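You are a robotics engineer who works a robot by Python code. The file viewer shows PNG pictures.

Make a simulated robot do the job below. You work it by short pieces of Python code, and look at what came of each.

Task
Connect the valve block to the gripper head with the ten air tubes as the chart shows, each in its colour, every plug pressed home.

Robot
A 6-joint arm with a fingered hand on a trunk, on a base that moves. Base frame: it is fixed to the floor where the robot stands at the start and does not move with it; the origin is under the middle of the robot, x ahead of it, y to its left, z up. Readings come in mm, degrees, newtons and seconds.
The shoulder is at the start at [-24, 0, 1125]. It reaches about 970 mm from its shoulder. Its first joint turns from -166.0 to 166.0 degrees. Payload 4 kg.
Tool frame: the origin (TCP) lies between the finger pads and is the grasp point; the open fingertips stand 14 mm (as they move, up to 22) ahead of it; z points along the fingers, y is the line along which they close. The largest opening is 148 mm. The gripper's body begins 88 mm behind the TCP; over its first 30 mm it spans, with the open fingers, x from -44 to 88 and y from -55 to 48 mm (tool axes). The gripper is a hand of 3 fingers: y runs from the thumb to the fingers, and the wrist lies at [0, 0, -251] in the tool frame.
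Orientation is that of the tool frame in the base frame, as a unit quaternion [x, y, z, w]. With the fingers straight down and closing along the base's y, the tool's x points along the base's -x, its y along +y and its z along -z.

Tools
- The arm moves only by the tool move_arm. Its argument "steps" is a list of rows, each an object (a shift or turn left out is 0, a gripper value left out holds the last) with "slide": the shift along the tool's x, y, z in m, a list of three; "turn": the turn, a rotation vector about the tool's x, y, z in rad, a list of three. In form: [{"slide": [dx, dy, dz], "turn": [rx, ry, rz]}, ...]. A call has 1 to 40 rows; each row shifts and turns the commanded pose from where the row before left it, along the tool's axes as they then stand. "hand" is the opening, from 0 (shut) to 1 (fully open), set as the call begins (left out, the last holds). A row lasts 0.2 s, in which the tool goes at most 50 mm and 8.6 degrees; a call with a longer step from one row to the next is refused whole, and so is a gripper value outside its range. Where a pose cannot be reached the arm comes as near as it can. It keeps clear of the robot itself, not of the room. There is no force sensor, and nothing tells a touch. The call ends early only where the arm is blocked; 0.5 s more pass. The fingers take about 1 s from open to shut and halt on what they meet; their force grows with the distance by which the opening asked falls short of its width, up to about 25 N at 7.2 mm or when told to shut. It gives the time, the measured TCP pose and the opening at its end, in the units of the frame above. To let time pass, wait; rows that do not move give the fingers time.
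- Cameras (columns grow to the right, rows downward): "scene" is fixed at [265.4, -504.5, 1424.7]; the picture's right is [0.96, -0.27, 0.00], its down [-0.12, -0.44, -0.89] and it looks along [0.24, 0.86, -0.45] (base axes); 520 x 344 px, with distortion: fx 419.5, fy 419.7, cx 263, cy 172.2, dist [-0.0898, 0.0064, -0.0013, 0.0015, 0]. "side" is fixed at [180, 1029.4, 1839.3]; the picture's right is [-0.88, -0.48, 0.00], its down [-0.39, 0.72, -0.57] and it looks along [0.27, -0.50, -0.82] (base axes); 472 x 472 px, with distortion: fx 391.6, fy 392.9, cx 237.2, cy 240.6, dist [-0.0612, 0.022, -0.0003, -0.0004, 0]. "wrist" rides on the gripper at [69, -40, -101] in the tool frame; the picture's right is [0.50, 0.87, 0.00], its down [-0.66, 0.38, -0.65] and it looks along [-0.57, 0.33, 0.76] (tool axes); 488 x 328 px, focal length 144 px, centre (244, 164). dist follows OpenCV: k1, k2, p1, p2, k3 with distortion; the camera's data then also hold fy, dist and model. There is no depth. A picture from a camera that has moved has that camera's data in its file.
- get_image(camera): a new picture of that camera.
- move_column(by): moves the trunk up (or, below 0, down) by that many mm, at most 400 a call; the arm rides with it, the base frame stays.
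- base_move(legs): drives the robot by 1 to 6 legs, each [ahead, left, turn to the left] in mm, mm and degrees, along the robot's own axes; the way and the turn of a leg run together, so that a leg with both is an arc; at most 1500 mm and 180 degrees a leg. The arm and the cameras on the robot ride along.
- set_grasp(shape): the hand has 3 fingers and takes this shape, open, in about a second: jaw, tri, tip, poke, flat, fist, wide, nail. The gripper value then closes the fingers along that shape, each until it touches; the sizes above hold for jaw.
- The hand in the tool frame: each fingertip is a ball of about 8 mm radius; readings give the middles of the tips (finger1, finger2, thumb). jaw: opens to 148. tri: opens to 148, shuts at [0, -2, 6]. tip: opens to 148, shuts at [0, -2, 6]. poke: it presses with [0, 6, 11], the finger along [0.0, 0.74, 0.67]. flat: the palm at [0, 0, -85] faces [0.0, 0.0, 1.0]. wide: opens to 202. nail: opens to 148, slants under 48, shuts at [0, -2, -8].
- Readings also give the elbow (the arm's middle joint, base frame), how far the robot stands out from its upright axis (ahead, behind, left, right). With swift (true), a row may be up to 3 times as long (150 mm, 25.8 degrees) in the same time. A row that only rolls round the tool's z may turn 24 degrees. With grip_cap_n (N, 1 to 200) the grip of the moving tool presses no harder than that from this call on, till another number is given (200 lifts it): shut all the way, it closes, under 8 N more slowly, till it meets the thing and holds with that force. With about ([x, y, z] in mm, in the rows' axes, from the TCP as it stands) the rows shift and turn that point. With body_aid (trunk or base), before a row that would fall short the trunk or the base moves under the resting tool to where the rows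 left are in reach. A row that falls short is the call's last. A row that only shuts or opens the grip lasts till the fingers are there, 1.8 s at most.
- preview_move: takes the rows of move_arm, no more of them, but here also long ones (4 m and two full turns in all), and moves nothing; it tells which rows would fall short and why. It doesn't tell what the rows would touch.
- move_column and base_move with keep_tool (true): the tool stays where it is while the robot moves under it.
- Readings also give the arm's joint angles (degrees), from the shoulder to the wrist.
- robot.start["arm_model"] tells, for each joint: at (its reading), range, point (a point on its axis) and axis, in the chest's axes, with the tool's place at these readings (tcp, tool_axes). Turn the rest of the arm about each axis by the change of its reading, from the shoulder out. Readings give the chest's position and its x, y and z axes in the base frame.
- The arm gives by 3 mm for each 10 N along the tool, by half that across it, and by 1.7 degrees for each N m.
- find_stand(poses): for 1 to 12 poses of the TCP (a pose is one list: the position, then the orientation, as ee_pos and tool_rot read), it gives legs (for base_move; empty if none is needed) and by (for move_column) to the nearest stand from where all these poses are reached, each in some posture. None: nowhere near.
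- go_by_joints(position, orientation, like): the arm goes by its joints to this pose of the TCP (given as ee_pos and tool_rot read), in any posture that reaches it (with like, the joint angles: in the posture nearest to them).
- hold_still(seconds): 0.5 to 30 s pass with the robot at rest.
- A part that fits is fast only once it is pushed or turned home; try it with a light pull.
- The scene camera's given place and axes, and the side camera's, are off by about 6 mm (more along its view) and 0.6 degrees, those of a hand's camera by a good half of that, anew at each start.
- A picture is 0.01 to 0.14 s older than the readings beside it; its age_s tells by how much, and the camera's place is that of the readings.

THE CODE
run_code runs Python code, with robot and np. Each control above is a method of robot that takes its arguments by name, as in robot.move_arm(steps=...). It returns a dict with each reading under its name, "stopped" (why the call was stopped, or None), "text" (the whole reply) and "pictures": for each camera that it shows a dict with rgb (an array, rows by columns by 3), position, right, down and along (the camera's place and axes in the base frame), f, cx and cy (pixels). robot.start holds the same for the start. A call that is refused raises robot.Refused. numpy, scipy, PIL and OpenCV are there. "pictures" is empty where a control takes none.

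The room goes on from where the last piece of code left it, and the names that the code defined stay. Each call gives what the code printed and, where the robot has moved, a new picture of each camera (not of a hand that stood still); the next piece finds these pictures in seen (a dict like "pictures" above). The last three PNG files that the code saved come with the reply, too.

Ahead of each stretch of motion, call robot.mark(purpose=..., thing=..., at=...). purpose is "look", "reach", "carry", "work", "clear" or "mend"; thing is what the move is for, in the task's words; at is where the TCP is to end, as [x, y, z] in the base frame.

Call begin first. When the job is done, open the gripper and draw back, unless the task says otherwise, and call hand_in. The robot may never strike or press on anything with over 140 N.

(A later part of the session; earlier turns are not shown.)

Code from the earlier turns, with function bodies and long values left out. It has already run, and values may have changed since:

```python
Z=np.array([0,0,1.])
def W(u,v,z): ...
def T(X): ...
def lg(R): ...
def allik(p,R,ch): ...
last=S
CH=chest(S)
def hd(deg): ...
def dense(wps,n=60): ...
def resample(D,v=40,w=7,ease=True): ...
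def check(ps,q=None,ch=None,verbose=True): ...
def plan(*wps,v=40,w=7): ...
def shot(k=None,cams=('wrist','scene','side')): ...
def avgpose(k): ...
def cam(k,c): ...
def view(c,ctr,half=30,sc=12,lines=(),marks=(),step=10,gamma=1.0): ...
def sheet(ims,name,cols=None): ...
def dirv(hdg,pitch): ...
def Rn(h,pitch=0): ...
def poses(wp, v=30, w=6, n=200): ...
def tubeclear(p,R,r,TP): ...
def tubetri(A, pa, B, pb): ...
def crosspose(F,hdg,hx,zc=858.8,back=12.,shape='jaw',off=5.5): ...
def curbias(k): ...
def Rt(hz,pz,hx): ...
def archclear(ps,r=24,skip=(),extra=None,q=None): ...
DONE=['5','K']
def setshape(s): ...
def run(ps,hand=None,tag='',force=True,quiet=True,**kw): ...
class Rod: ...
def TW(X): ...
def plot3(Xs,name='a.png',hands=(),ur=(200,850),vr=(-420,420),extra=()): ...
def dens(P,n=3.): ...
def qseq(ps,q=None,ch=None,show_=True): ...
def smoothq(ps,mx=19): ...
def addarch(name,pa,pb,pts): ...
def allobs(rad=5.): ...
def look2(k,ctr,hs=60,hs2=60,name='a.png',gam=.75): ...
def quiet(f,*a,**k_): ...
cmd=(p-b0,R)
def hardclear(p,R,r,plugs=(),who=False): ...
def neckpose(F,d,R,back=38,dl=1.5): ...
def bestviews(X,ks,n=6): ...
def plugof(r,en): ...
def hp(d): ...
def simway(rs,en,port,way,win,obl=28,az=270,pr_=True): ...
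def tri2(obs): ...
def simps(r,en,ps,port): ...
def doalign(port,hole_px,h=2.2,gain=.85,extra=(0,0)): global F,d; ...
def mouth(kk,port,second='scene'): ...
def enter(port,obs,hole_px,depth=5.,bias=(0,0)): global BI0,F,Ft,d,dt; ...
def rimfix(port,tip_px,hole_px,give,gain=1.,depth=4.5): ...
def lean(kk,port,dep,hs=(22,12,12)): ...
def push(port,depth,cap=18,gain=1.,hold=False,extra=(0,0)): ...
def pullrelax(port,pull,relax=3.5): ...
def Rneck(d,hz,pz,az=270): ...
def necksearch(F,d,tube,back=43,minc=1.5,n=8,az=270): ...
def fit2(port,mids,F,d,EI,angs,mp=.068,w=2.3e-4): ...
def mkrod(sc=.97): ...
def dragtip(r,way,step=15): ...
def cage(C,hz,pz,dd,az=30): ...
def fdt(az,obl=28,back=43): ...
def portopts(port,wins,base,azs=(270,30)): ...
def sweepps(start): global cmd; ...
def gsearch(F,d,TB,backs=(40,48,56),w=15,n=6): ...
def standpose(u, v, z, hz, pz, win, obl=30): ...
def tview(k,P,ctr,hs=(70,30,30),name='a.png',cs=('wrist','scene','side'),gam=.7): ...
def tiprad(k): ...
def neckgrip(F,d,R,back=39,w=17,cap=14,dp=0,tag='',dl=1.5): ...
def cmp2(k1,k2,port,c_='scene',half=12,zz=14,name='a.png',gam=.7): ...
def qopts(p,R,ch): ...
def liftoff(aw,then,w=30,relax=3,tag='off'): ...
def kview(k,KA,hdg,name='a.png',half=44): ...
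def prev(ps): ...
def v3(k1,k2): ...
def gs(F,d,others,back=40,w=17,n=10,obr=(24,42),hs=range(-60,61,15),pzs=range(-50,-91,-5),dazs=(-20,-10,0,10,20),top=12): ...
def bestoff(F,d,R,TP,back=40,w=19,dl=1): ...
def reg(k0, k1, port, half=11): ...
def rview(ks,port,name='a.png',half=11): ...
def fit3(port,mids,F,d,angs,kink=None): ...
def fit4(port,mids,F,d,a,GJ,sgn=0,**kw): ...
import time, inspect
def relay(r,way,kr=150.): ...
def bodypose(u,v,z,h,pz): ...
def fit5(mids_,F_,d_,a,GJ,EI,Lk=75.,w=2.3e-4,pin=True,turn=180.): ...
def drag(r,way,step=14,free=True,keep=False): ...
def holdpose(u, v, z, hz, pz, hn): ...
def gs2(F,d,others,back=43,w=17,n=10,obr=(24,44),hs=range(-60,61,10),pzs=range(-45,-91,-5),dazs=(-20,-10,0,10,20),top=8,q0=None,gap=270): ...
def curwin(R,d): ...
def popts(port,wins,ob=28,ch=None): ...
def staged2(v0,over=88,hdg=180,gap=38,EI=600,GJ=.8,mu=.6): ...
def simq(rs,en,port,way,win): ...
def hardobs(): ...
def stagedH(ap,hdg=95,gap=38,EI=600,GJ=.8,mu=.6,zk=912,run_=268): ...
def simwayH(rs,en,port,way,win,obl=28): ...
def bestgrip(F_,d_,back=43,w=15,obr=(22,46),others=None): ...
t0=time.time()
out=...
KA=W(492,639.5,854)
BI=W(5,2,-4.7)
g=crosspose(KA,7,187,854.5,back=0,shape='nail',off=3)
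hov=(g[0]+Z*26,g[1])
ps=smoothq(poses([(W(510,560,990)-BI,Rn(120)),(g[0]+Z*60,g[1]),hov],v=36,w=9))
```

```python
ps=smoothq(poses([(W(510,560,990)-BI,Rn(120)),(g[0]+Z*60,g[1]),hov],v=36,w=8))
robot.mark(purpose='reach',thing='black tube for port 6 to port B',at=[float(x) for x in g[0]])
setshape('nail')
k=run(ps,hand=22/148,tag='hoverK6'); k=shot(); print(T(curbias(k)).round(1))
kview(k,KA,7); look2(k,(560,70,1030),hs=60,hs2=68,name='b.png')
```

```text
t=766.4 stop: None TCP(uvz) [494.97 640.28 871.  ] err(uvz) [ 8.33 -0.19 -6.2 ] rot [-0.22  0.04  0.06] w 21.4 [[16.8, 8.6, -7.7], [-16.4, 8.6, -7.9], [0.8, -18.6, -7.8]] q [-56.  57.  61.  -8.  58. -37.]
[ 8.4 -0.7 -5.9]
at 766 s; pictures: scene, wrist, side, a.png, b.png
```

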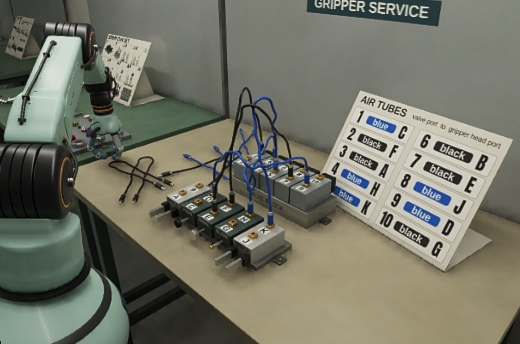

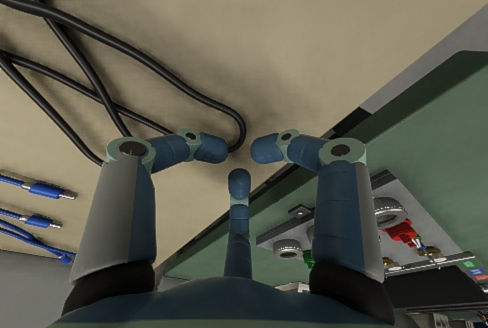

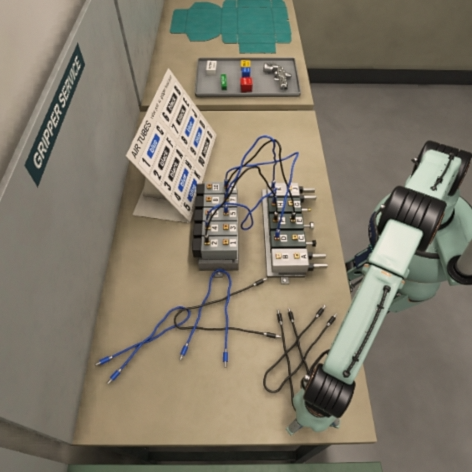

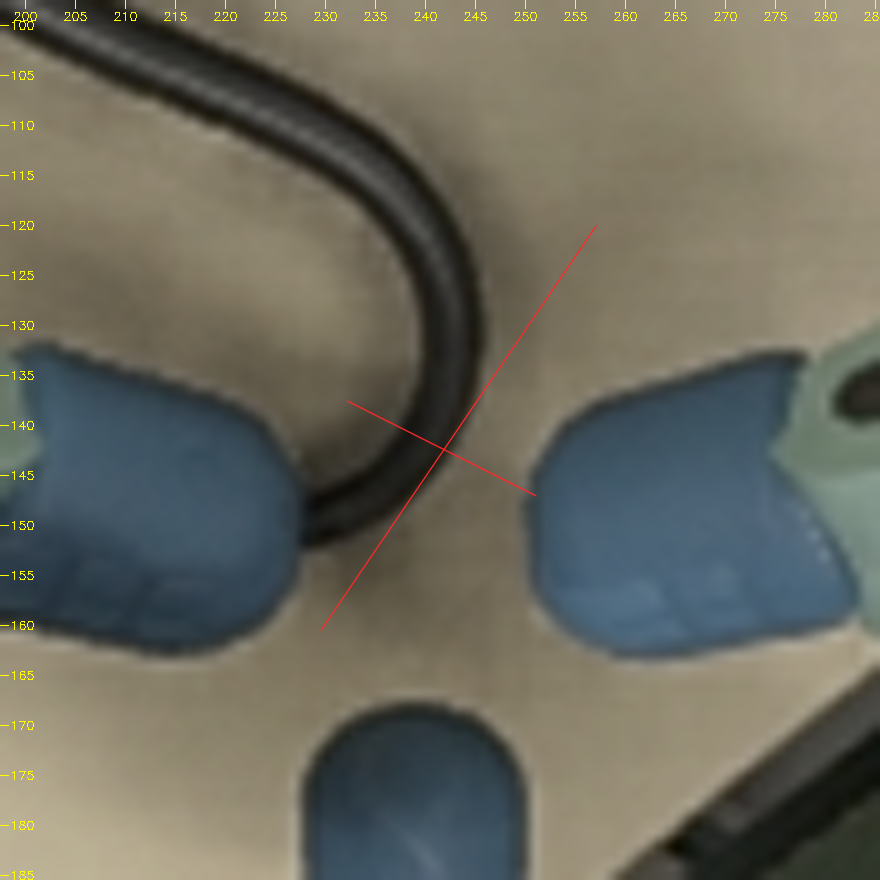

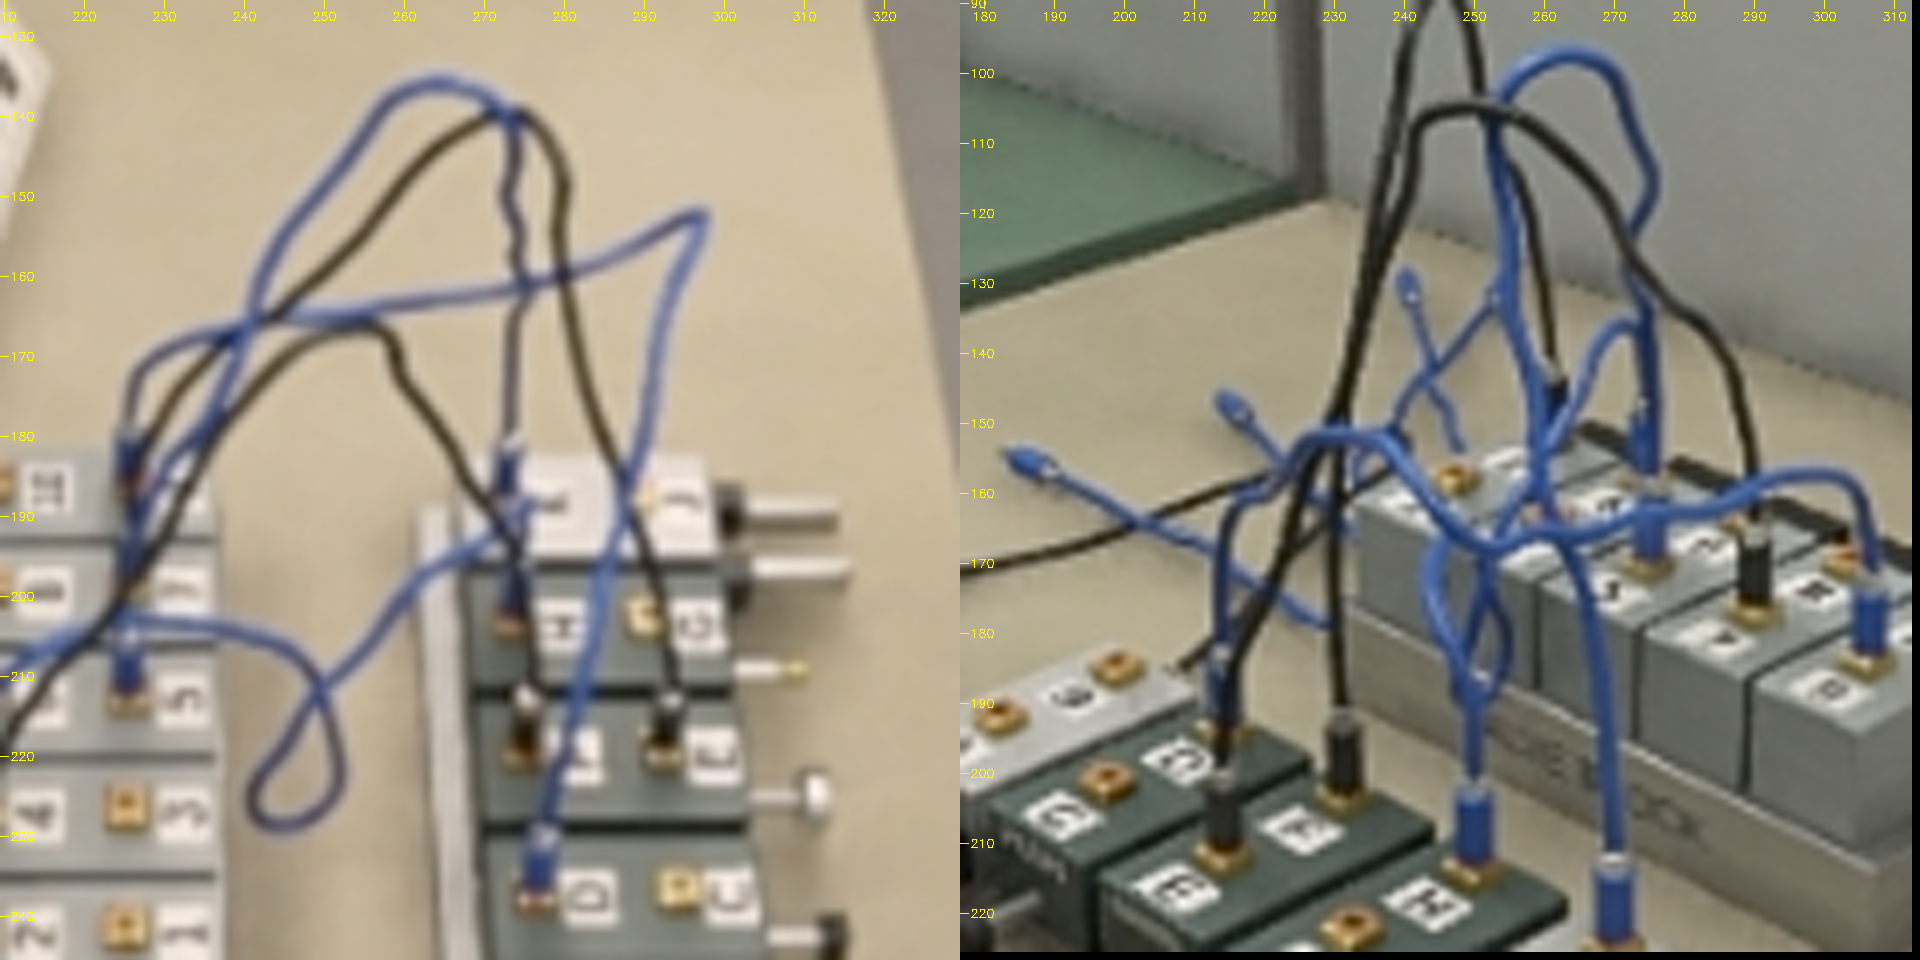

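```python
cs_,sd,cw=cam(k,'scene'),cam(k,'side'),cam(k,'wrist')
s1=[(225.5,178),(226,172),(230,168.5),(240,166),(255,164),(270,162.3),(280,160),(290,156),(297,152)]; s2=[(297,152),(294,160),(291.5,170),(290,180),(287,192),(284,203),(281,215),(278,227)]
a1=quiet(tubetri,cs_,[(305.5,162),(299,157),(290,159),(282,162.7),(272,163),(262,165.5),(254,168)],sd,s1); a2=quiet(tubetri,cs_,[(246,163),(240,154),(232,151.5),(225,154),(220,159.5),(214.5,165),(213.8,175)],sd,s2)
print(T(a1).round(),T(a2).round())
addarch('9D','9','D',T(np.vstack([a1,a2])))
KA=cw.onz(np.array([239.7,141.3]),854); print(T(KA).round(1)); BI=curbias(k)
g=crosspose(KA,7,187,854.5,back=0,shape='nail',off=3)
robot.mark(purpose='reach',thing='black tube for port 6 to port B',at=[float(x) for x in g[0]])
k=run(plan(g,v=8),tag='downK6'); k=run([cmd]*4,hand=0,tag='shutK6',grip_cap_n=5); print(last['fingertips'])
```

```text
[[ 684.   -5. 1003.]
 [ 685.   16. 1009.]
 [ 623.  -10. 1033.]
 [ 594.  -13. 1034.]
 [ 566.  -10. 1042.]
 [ 534.  -12. 1048.]
 [ 505.  -19. 1055.]] [[ 483.  -21. 1074.]
 [ 485.   -1. 1086.]
 [ 500.   41. 1074.]
 [ 507.   73. 1055.]
 [ 518.  105. 1028.]
 [ 531.  144.  997.]
 [ 537.  156.  964.]]
9D length 528
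[492.3 637.2 854. ]
t=767.8 stop: None TCP(uvz) [489.02 641.33 849.4 ] err(uvz) [ 5.54  0.4  -3.03] rot [-0.25 -0.07  0.06] w 22.2 [[16.8, 8.6, -7.7], [-16.4, 8.6, -7.9], [0.8, -18.6, -7.8]] q [-56.  58.  62.  -8.  56. -37.]
t=769.2 stop: None TCP(uvz) [489.7  641.52 850.7 ] err(uvz) [ 6.22  0.59 -1.73] rot [ 0.2  -0.16 -0.05] w 1.7 [[8.3, 5.4, -6.8], [-9.4, 6.7, -7.2], [0.1, -9.7, -6.2]] q [-56.  58.  62.  -8.  56. -37.]
[[8.3, 5.4, -6.8], [-9.4, 6.7, -7.2], [0.1, -9.7, -6.2]]
at 769 s; pictures: scene, wrist, side
```

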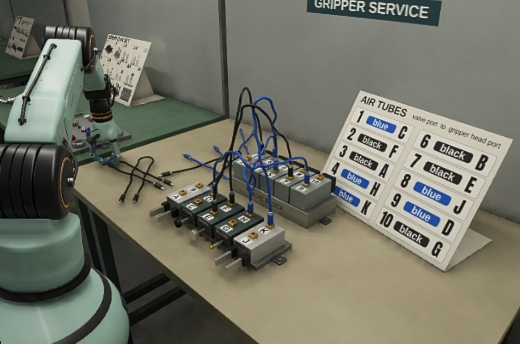

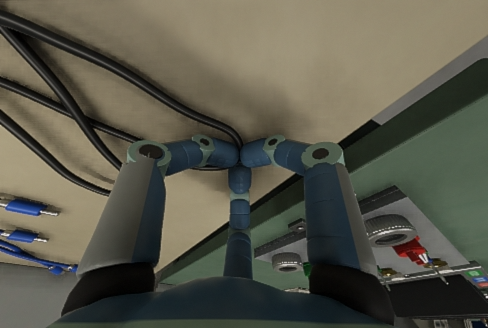

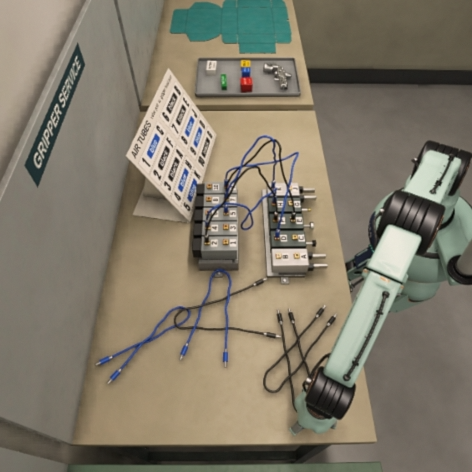

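```python
addarch('9D','9','D',T(np.vstack([a1[:1],W(660,-8,1026)[None],a1[2:],a2])))
p,R=cmd
ps=[(p+Z*8,R),(p+Z*18,R)]; wp=[(p+Z*18,R),(p+Z*140+W(0,-5,0),R),(p+Z*260+W(-5,-20,0),R),(W(478,600,1175)-BI,R)]
ps+=resample(dense(wp),24,6); check(ps)
robot.mark(purpose='carry',thing='black tube for port 6 to port B',at=[float(x) for x in ps[-1][0]])
k=run(ps,tag='liftK6'); k=shot(); print(last['fingertips'])
look2(k,(490,520,950),hs=80,hs2=68,name='b.png')
```

```text
9D length 502
rows 17 ik True margin 24 maxdq 3 min|j5| 56 clear 26 table:fing q [-59.  35.  50.  -7.  91. -38.]
t=773.0 stop: None TCP(uvz) [ 476.68  599.52 1177.6 ] err(uvz) [ 7.09 -1.2  -3.33] rot [ 0.07 -0.25  0.06] w 0.7 [[7.8, 4.9, -6.2], [-7.6, 5.6, -7.6], [0.1, -9.7, -6.2]] q [-59.  36.  50.  -7.  90. -39.]
[[7.8, 4.9, -6.2], [-7.6, 5.6, -7.6], [0.1, -9.7, -6.2]]
at 773 s; pictures: scene, wrist, side, b.png
```

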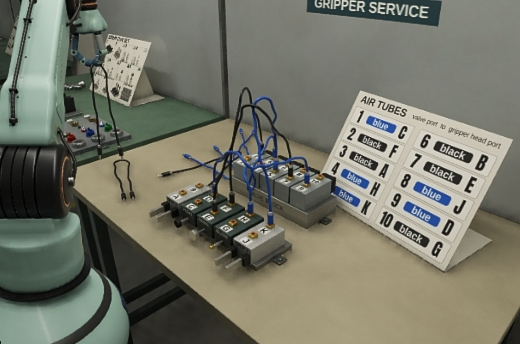

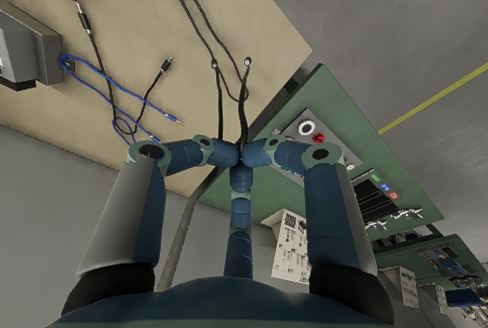

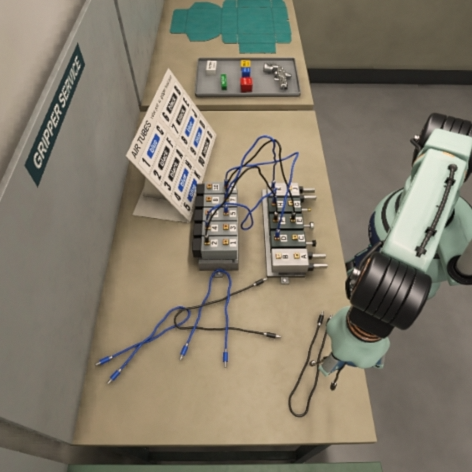

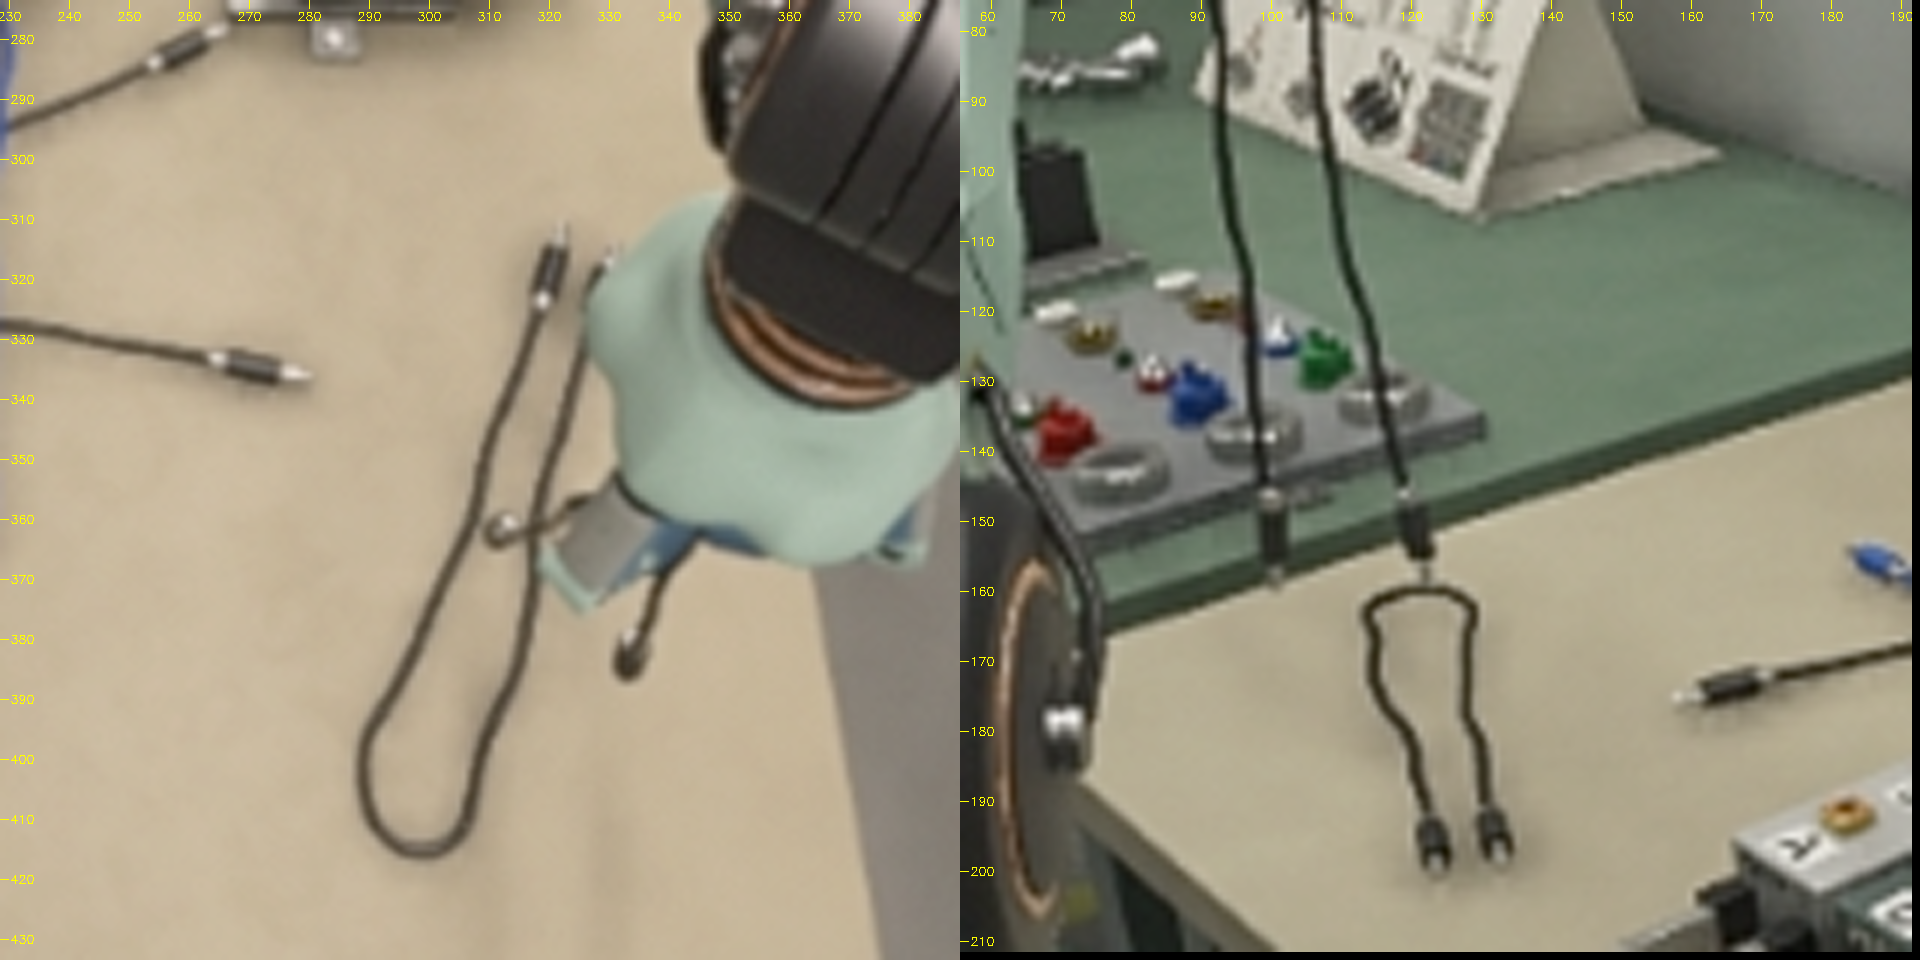

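```python
cs_,sd,cw=cam(k,'scene'),cam(k,'side'),cam(k,'wrist')
ta=tri2([(cs_,(100.2,152)),(sd,(333.2,384)),(cw,(248,62))]); tb=tri2([(cs_,(120.8,152)),(sd,(311.3,362.3)),(cw,(214,63))])
p,R=avgpose(k); print(T(p).round(),(R.T@(ta-p)).round(),(R.T@(tb-p)).round(),np.linalg.norm(ta-tb).round())
```

```text
[437.6 582.8 923.6] [[-0.4, -0.2], [-0.8, 0.3], [-0.1, -0.9]]
[480.8 531.3 925.3] [[0.1, 0.0], [0.1, -0.1], [0.2, 0.1]]
[ 477.  599. 1177.] [ 41. -11. 254.] [  5. -67. 252.] 67.0
at 773 s; pictures: none, as the robot has not moved
```

```python
def stagedH(ap,hdg=95,gap=38,EI=600,GJ=.8,mu=.6,zk=912,run_=268,turn=180.):
    a=T(hd(hdg))[:2]; n=np.array([-a[1],a[0]]); ap=np.array(ap,float); tip=ap+a*run_; m=(gap/2+24)/2
    r=Rod(EI=EI,mp=.068,w=2.3e-4,GJ=GJ,mu=mu,turn=turn); r.L=r.L.copy(); r.L[1:-1]*=.97
    P=[tip+n*gap/2,ap+a*150+n*m,ap+a*60+n*24,ap+a*15+n*19,ap,ap+a*15-n*19,ap+a*60-n*24,ap+a*150-n*m,tip-n*gap/2]; P=np.c_[np.array(P),[854.5,zk,zk,zk,zk,zk,zk,zk,854.5]]
    r.setcurve(P,np.r_[-n,0]); r.obs=allobs(); r.hand=hardobs()
    for _ in range(20): r.relax(8)
    return r
def gq(F_,d_,b,back=43):
    R=Rneck(d_,b[3],b[4],270); p,_=neckpose(F_,d_,R,back=back); return [q.round().astype(int).tolist() for q in allik(p-BI,R,CH) if q[4]>0][:1]
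t0=time.time(); out=[]
for ap,hdg in (((428,133),58),((440,140),62),((452,130),67)):
  for EI,GJ in ((650,.8),(400,.05)):
    rs=stagedH(ap,hdg,gap=64,EI=EI,GJ=GJ,turn=174); Fs=T(plugof(rs,1)[0]); print(ap,hdg,EI)
    for e in (0,1): b=bestgrip(*plugof(rs,e),others=TW(dens(rs.X()[:12] if e else rs.X()[-12:],4))); print('  ',T(plugof(rs,e)[0]).round(),hp(plugof(rs,e)[1]),b,gq(*plugof(rs,e),b))
    r,Xs=simwayH(rs,1,'B',[(Fs[0],Fs[1]-10,920,hdg,-40,hdg+180),(555,275,985,hdg,-70,hdg+185)],255); out+=[rs.X(),r.X()]
plot3(out[4:8],vr=(-100,700)); print(time.time()-t0)
```

```text
(428, 133) 58 650
   [539. 370. 858.] (60, -20) (8.2, 'table', 45, 45, -63) [[-28, 23, 136, 157, 12, -15]]
   [592. 334. 860.] (56, -29) (19.4, 'tube', 43, 56, -72) [[-20, 25, 121, 34, 14, 112]]
   other [533. 361. 854.] (48, -6) kink [345. 192. 942.] grip (-6.0, 'head', 42, 48, -48) step 0.00
(428, 133) 58 400
   [539. 370. 858.] (60, -19) (7.7, 'table', 45, 45, -63) [[-28, 23, 136, 157, 12, -15]]
   [592. 334. 860.] (56, -29) (19.5, 'tube', 43, 56, -72) [[-20, 25, 121, 34, 14, 112]]
   other [539. 365. 857.] (63, -18) kink [371. 171. 924.] grip (7.1, 'head', 42, 63, -60) step 0.05
(440, 140) 62 650
   [534. 385. 857.] (64, -15) (4.4, 'table', 33, 64, -48) [[-18, 29, 138, 130, 36, 5]]
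   [590. 353. 859.] (60, -24) (14.6, 'table', 45, 60, -69) [[-21, 26, 121, 50, 14, 92]]
   other [528. 375. 854.] (50, -5) kink [345. 201. 940.] grip (-3.0, 'table', 43, 50, -48) step 0.00
(440, 140) 62 400
   [534. 384. 856.] (64, -13) (3.8, 'table', 41, 64, -54) [[-20, 27, 136, 127, 27, 11]]
   [590. 353. 859.] (60, -24) (14.6, 'table', 45, 60, -69) [[-21, 26, 121, 50, 14, 92]]
   other [536. 380. 856.] (68, -14) kink [379. 177. 919.] grip (4.6, 'table', 43, 68, -57) step 0.05
(452, 130) 67 650
   [524. 381. 858.] (69, -19) (8.0, 'table', 45, 54, -63) [[-27, 23, 135, 135, 13, -2]]
   [583. 356. 859.] (65, -24) (13.7, 'tube', 45, 65, -69) [[-20, 26, 121, 50, 16, 87]]
   other [518. 367. 854.] (53, -6) kink [347. 183. 943.] grip (-3.2, 'head', 42, 53, -48) step 0.00
(452, 130) 67 400
   [524. 381. 858.] (69, -19) (7.7, 'table', 45, 54, -63) [[-27, 23, 135, 136, 13, -2]]
   [583. 355. 859.] (65, -24) (13.6, 'table', 46, 80, -69) [[-18, 28, 117, 44, 24, 97]]
   other [526. 376. 858.] (72, -19) kink [379. 167. 919.] grip (8.9, 'table', 41, 72, -60) step 0.06
25.14685845375061
at 773 s; pictures: a.png
```

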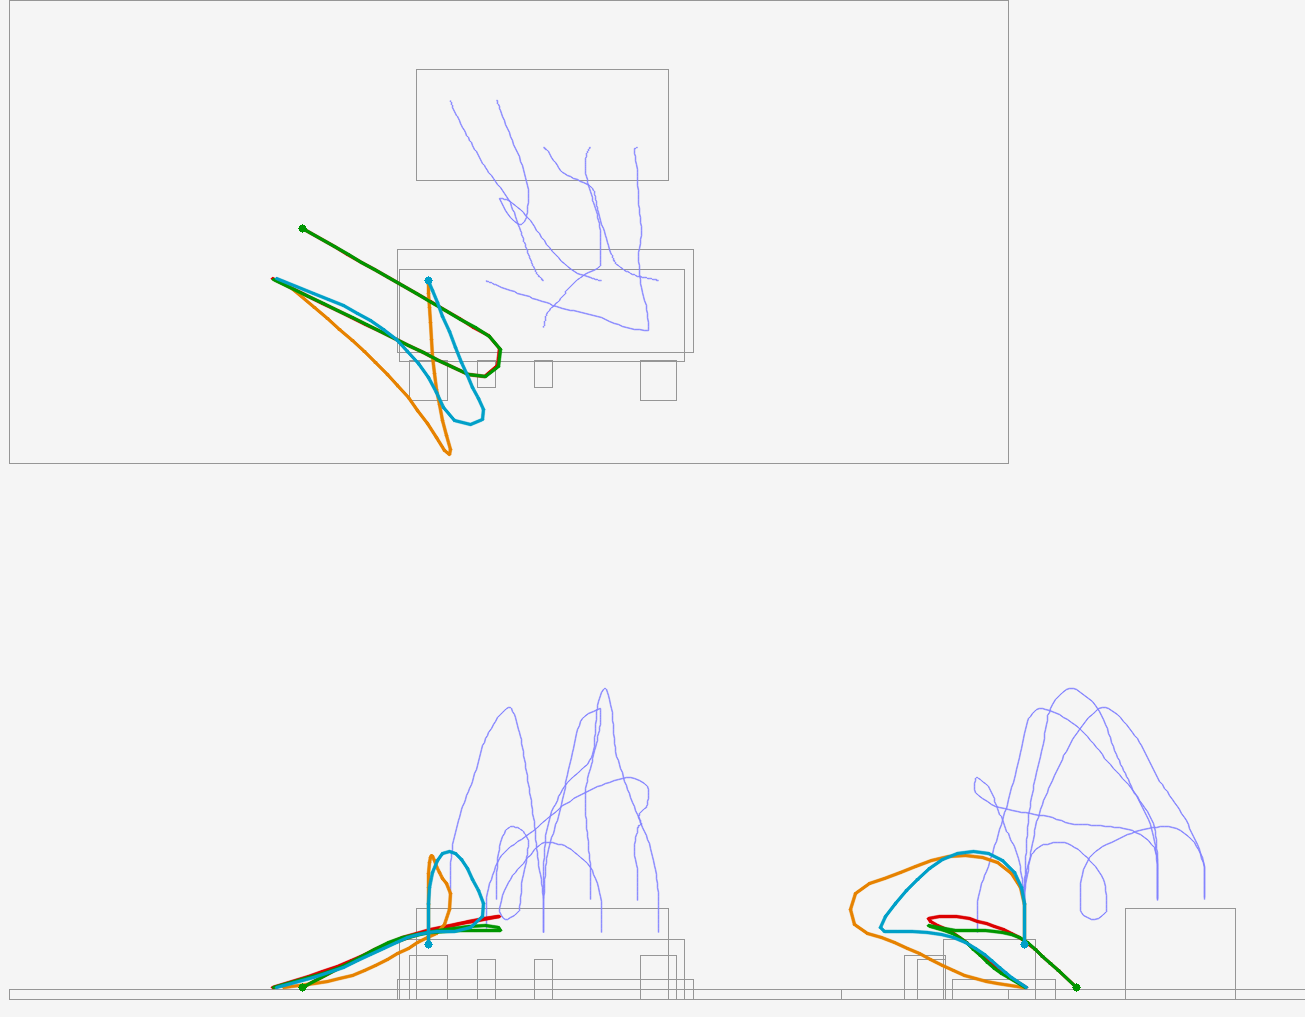

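```python
BI=W(7,0,-4.3)
way=[(520,480,1178,0,-90,110),(570,370,1160,0,-90,40),(576,326,1130,0,-90,25),(537,290,1110,240,-88,23),(499,236,1070,240,-83,23),(469,190,1020,240,-78,23),(447,160,972,240,-74,23),(427,132,922,240,-72,23)]
wp=[(W(*w[:3])-BI,Rt(*w[3:])) for w in way]
ps=smoothq(poses(wp,v=24,w=8)); check(ps); qseq(ps); prev(ps); print(archclear([(p_+BI,R_) for p_,R_ in ps],12)[-14:]); p_,R_=ps[-1]; print(hardclear(p_+BI-12*R_[:,2],R_,17,DONE,True))
```

```text
rows 37 ik True margin 13 maxdq 7 min|j5| 41 clear 28 head:fing q [-18.  14. 134. -22.  41. 104.]
j3 [52, 55, 57, 60, 62, 64, 66, 68, 70, 71, 73, 74, 75, 76, 77, 78, 79, 80, 81, 84, 87, 91, 96, 100, 104, 108, 111, 114, 118, 120, 123, 125, 128, 130, 132, 133, 134]
j4 [-6, -6, -6, -6, -6, -6, -6, -6, -6, -6, -6, -6, -5, -5, -5, -5, -5, -5, -5, -4, -4, -4, -4, -5, -6, -7, -8, -9, -10, -11, -13, -15, -16, -18, -20, -22, -22]
j5 [90, 89, 88, 87, 86, 85, 84, 84, 83, 82, 82, 81, 81, 80, 80, 79, 78, 78, 77, 75, 72, 70, 68, 67, 65, 64, 63, 61, 59, 57, 55, 53, 50, 47, 44, 42, 41]
j6 [-35, -28, -21, -14, -7, 0, 7, 13, 20, 26, 33, 39, 45, 52, 58, 65, 71, 78, 84, 89, 94, 96, 97, 97, 97, 97, 97, 97, 97, 97, 98, 99, 100, 101, 102, 103, 104]
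preview: every row is in reach | fingertips at the last pose, as now bent (base frame): [[317.0, 328.0, 927.0], [308.0, 318.0, 933.0], [299.0, 332.0, 927.0]]
[135, 129, 124, 109, 92, 75, 61, 48, 35, 25, 26, 32, 29, 26]
(11.4, 'head', 'f0.0')
at 776 s; pictures: scene, wrist, side
```

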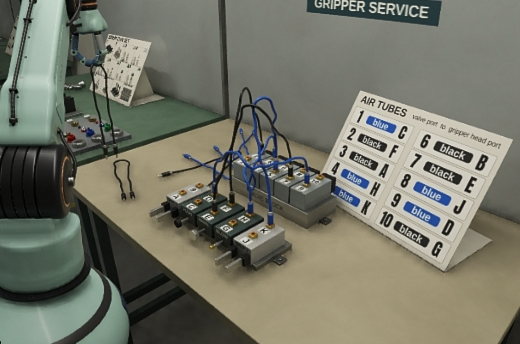

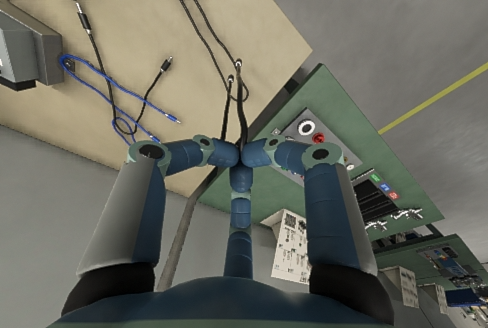

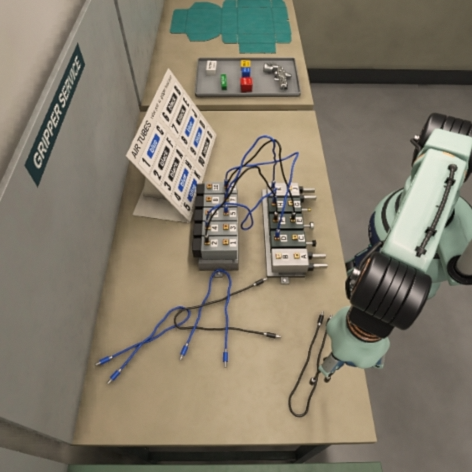

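```python
k=shot(); cs_,sd,cw=cam(k,'scene'),cam(k,'side'),cam(k,'wrist')
sheet([view(cw,np.array([236,110]),60,6,gamma=.7,step=10),view(cs_,np.array([108,140]),24,15,gamma=.7,step=5)],'a.png',2); sheet([view(sd,np.array([322,375]),20,18,gamma=.7,step=5),view(cw,np.array([238,152]),24,15,gamma=.6,step=5)],'b.png',2)
```

```text
at 776 s; pictures: a.png, b.png
```

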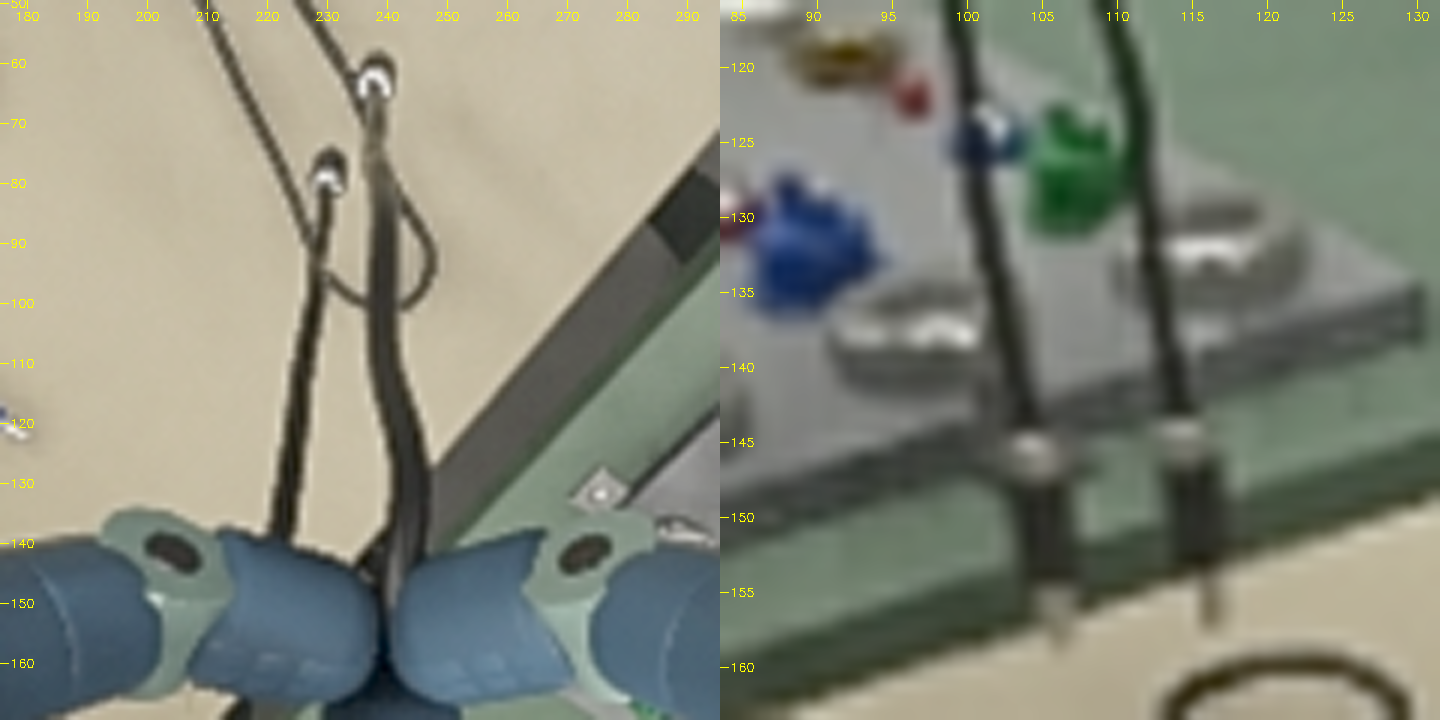

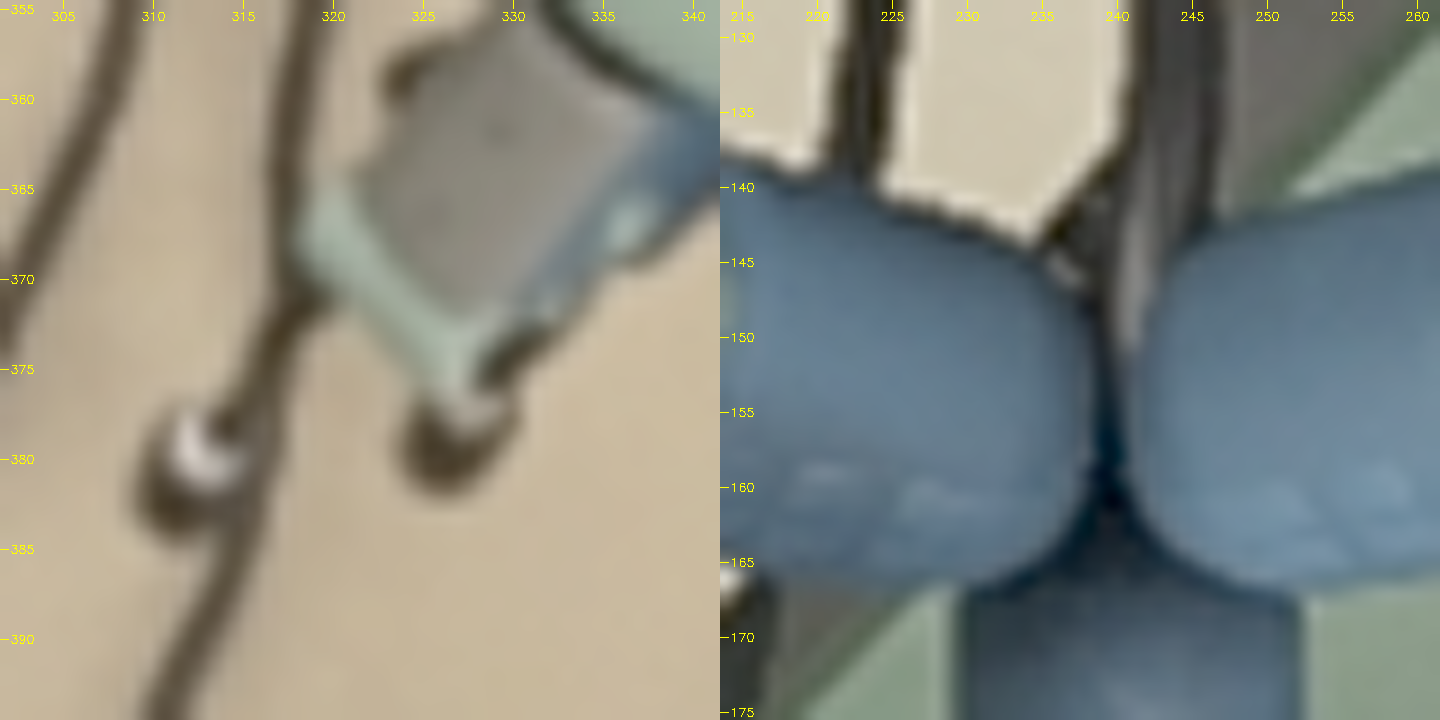

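```python
ta=tri2([(cs_,(105.3,151)),(sd,(326.6,378.3)),(cw,(238.4,61.8))]); tb=tri2([(cs_,(115.2,149.7)),(sd,(312,381)),(cw,(230.2,77.7))])
p,R=avgpose(k); print(T(p).round(),(R.T@(ta-p)).round(),(R.T@(tb-p)).round(),np.linalg.norm(ta-tb).round(),hp(tb-ta))
```

```text
[449.6 569.1 926.5] [[0.1, 0.1], [0.1, -0.3], [0.3, 0.3]]
[483.  572.4 919.3] [[0.3, 0.0], [0.0, -0.4], [0.7, 0.1]]
code382:11: RuntimeWarning: invalid value encountered in arcsin
  def hp(d): return round(float(hdg_(d))),round(float(np.degrees(np.arcsin(d[2]))))
Traceback (most recent call last):
  File "code580", line 2, in <module>
    p,R=avgpose(k); print(T(p).round(),(R.T@(ta-p)).round(),(R.T@(tb-p)).round(),np.linalg.norm(ta-tb).round(),hp(tb-ta))
                                                                                                               ~~^^^^^^^
  File "code382", line 11, in hp
    def hp(d): return round(float(hdg_(d))),round(float(np.degrees(np.arcsin(d[2]))))
                                            ~~~~~^^^^^^^^^^^^^^^^^^^^^^^^^^^^^^^^^^^^
ValueError: cannot convert float NaN to integer
at 776 s; pictures: none, as the robot has not moved
```

```python
way=[(500,510,1178,0,-90,90),(548,395,1165,0,-90,-12),(555,354,1132,0,-90,-30),(528,300,1113,240,-88,-30),(496,240,1072,240,-83,-30),(468,192,1020,240,-78,-30),(447,160,972,240,-74,-30),(427,132,922,240,-72,-30)]
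wp=[(W(*w[:3])-BI,Rt(*w[3:])) for w in way]
ps=smoothq(poses(wp,v=22,w=8)); check(ps); print(archclear([(p_+BI,R_) for p_,R_ in ps],12)[-14:]); p_,R_=ps[-1]; print(hardclear(p_+BI-12*R_[:,2],R_,19,DONE,True))
n1=int(np.argmin([np.linalg.norm(p_-wp[2][0]) for p_,R_ in ps])); print(n1,len(ps))
robot.mark(purpose='carry',thing='black tube for port 6 to port B',at=[float(x) for x in ps[-1][0]])
k=run(ps[:n1],tag='carryK6'); k=shot(); print(last['fingertips']); psL=ps[n1:]
```

```text
rows 45 ik True margin 13 maxdq 8 min|j5| 41 clear 20 head:fing q [-18.  14. 134. -22.  41. 157.]
[120, 108, 98, 88, 80, 66, 53, 42, 33, 32, 27, 13, 1, -3]
(10.8, 'head', 'f2.0')
27 45
t=781.6 stop: None TCP(uvz) [ 553.71  376.95 1149.1 ] err(uvz) [ 7.83  1.98 -4.8 ] rot [ 0.36 -0.05  0.22] w 0.6 [[9.4, 5.8, -6.0], [-7.6, 5.6, -7.6], [0.1, -9.7, -6.2]] q [-36.  15.  86.  -4.  74. 151.]
[[9.4, 5.8, -6.0], [-7.6, 5.6, -7.6], [0.1, -9.7, -6.2]]
at 782 s; pictures: scene, wrist, side
```

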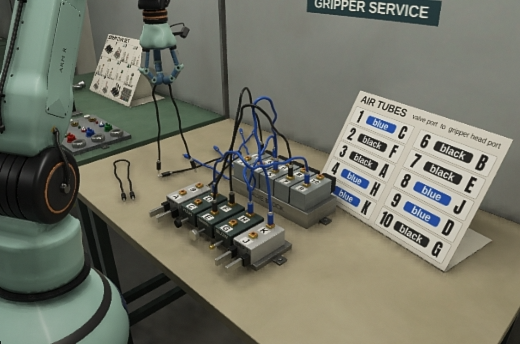

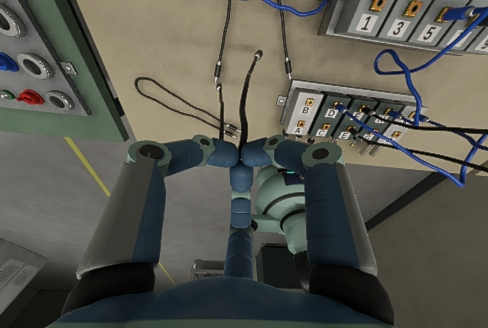

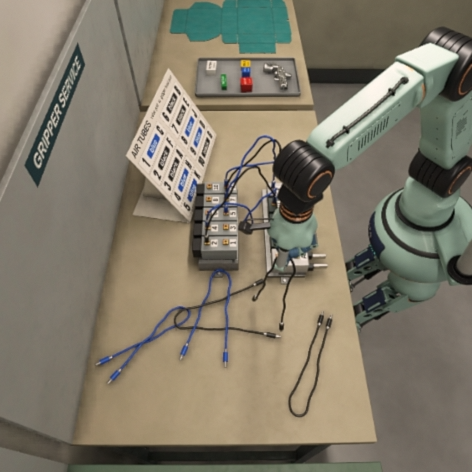

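```python
k=shot(); cs_,sd,cw=cam(k,'scene'),cam(k,'side'),cam(k,'wrist')
sheet([view(cw,np.array([236,90]),50,7,gamma=.7,step=10),view(cs_,np.array([168,150]),35,10,gamma=.7,step=5)],'a.png',2)
p,R=avgpose(k); 
for t_ in ([29,-26,250.5],[-3,-26,258]):
    X_=p+R@np.array(t_); print(T(X_).round(),cw.proj(X_).round(1),cs_.proj(X_).round(1))
```

```text
[591. 389. 899.] [238.3  63.2] [179.8 163.3]
[561. 402. 891.] [231.2  78.3] [169.1 167.4]
at 784 s; pictures: a.png
```

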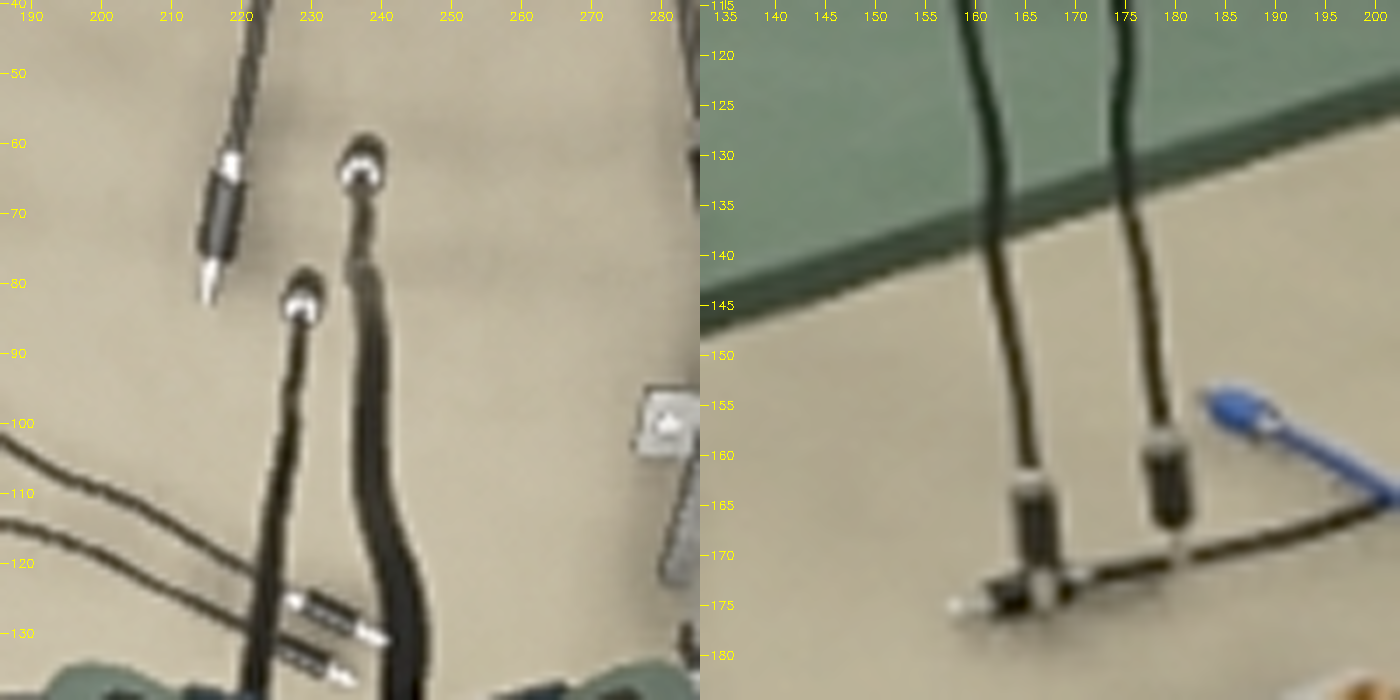

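```python
k=run(psL,tag='layK6'); k=shot(); print(last['fingertips'])
look2(k,(500,250,890),hs=60,hs2=48)
```

```text
t=787.9 stop: None TCP(uvz) [426.73 133.09 922.7 ] err(uvz) [ 6.73  1.09 -3.6 ] rot [-0.    0.12 -0.13] w 0.3 [[9.2, 4.5, -7.5], [-6.7, 4.8, -7.8], [0.1, -9.7, -6.2]] q [-17.  15. 133. -22.  41. 156.]
[[9.2, 4.5, -7.5], [-6.7, 4.8, -7.8], [0.1, -9.7, -6.2]]
at 788 s; pictures: scene, wrist, side, a.png
```

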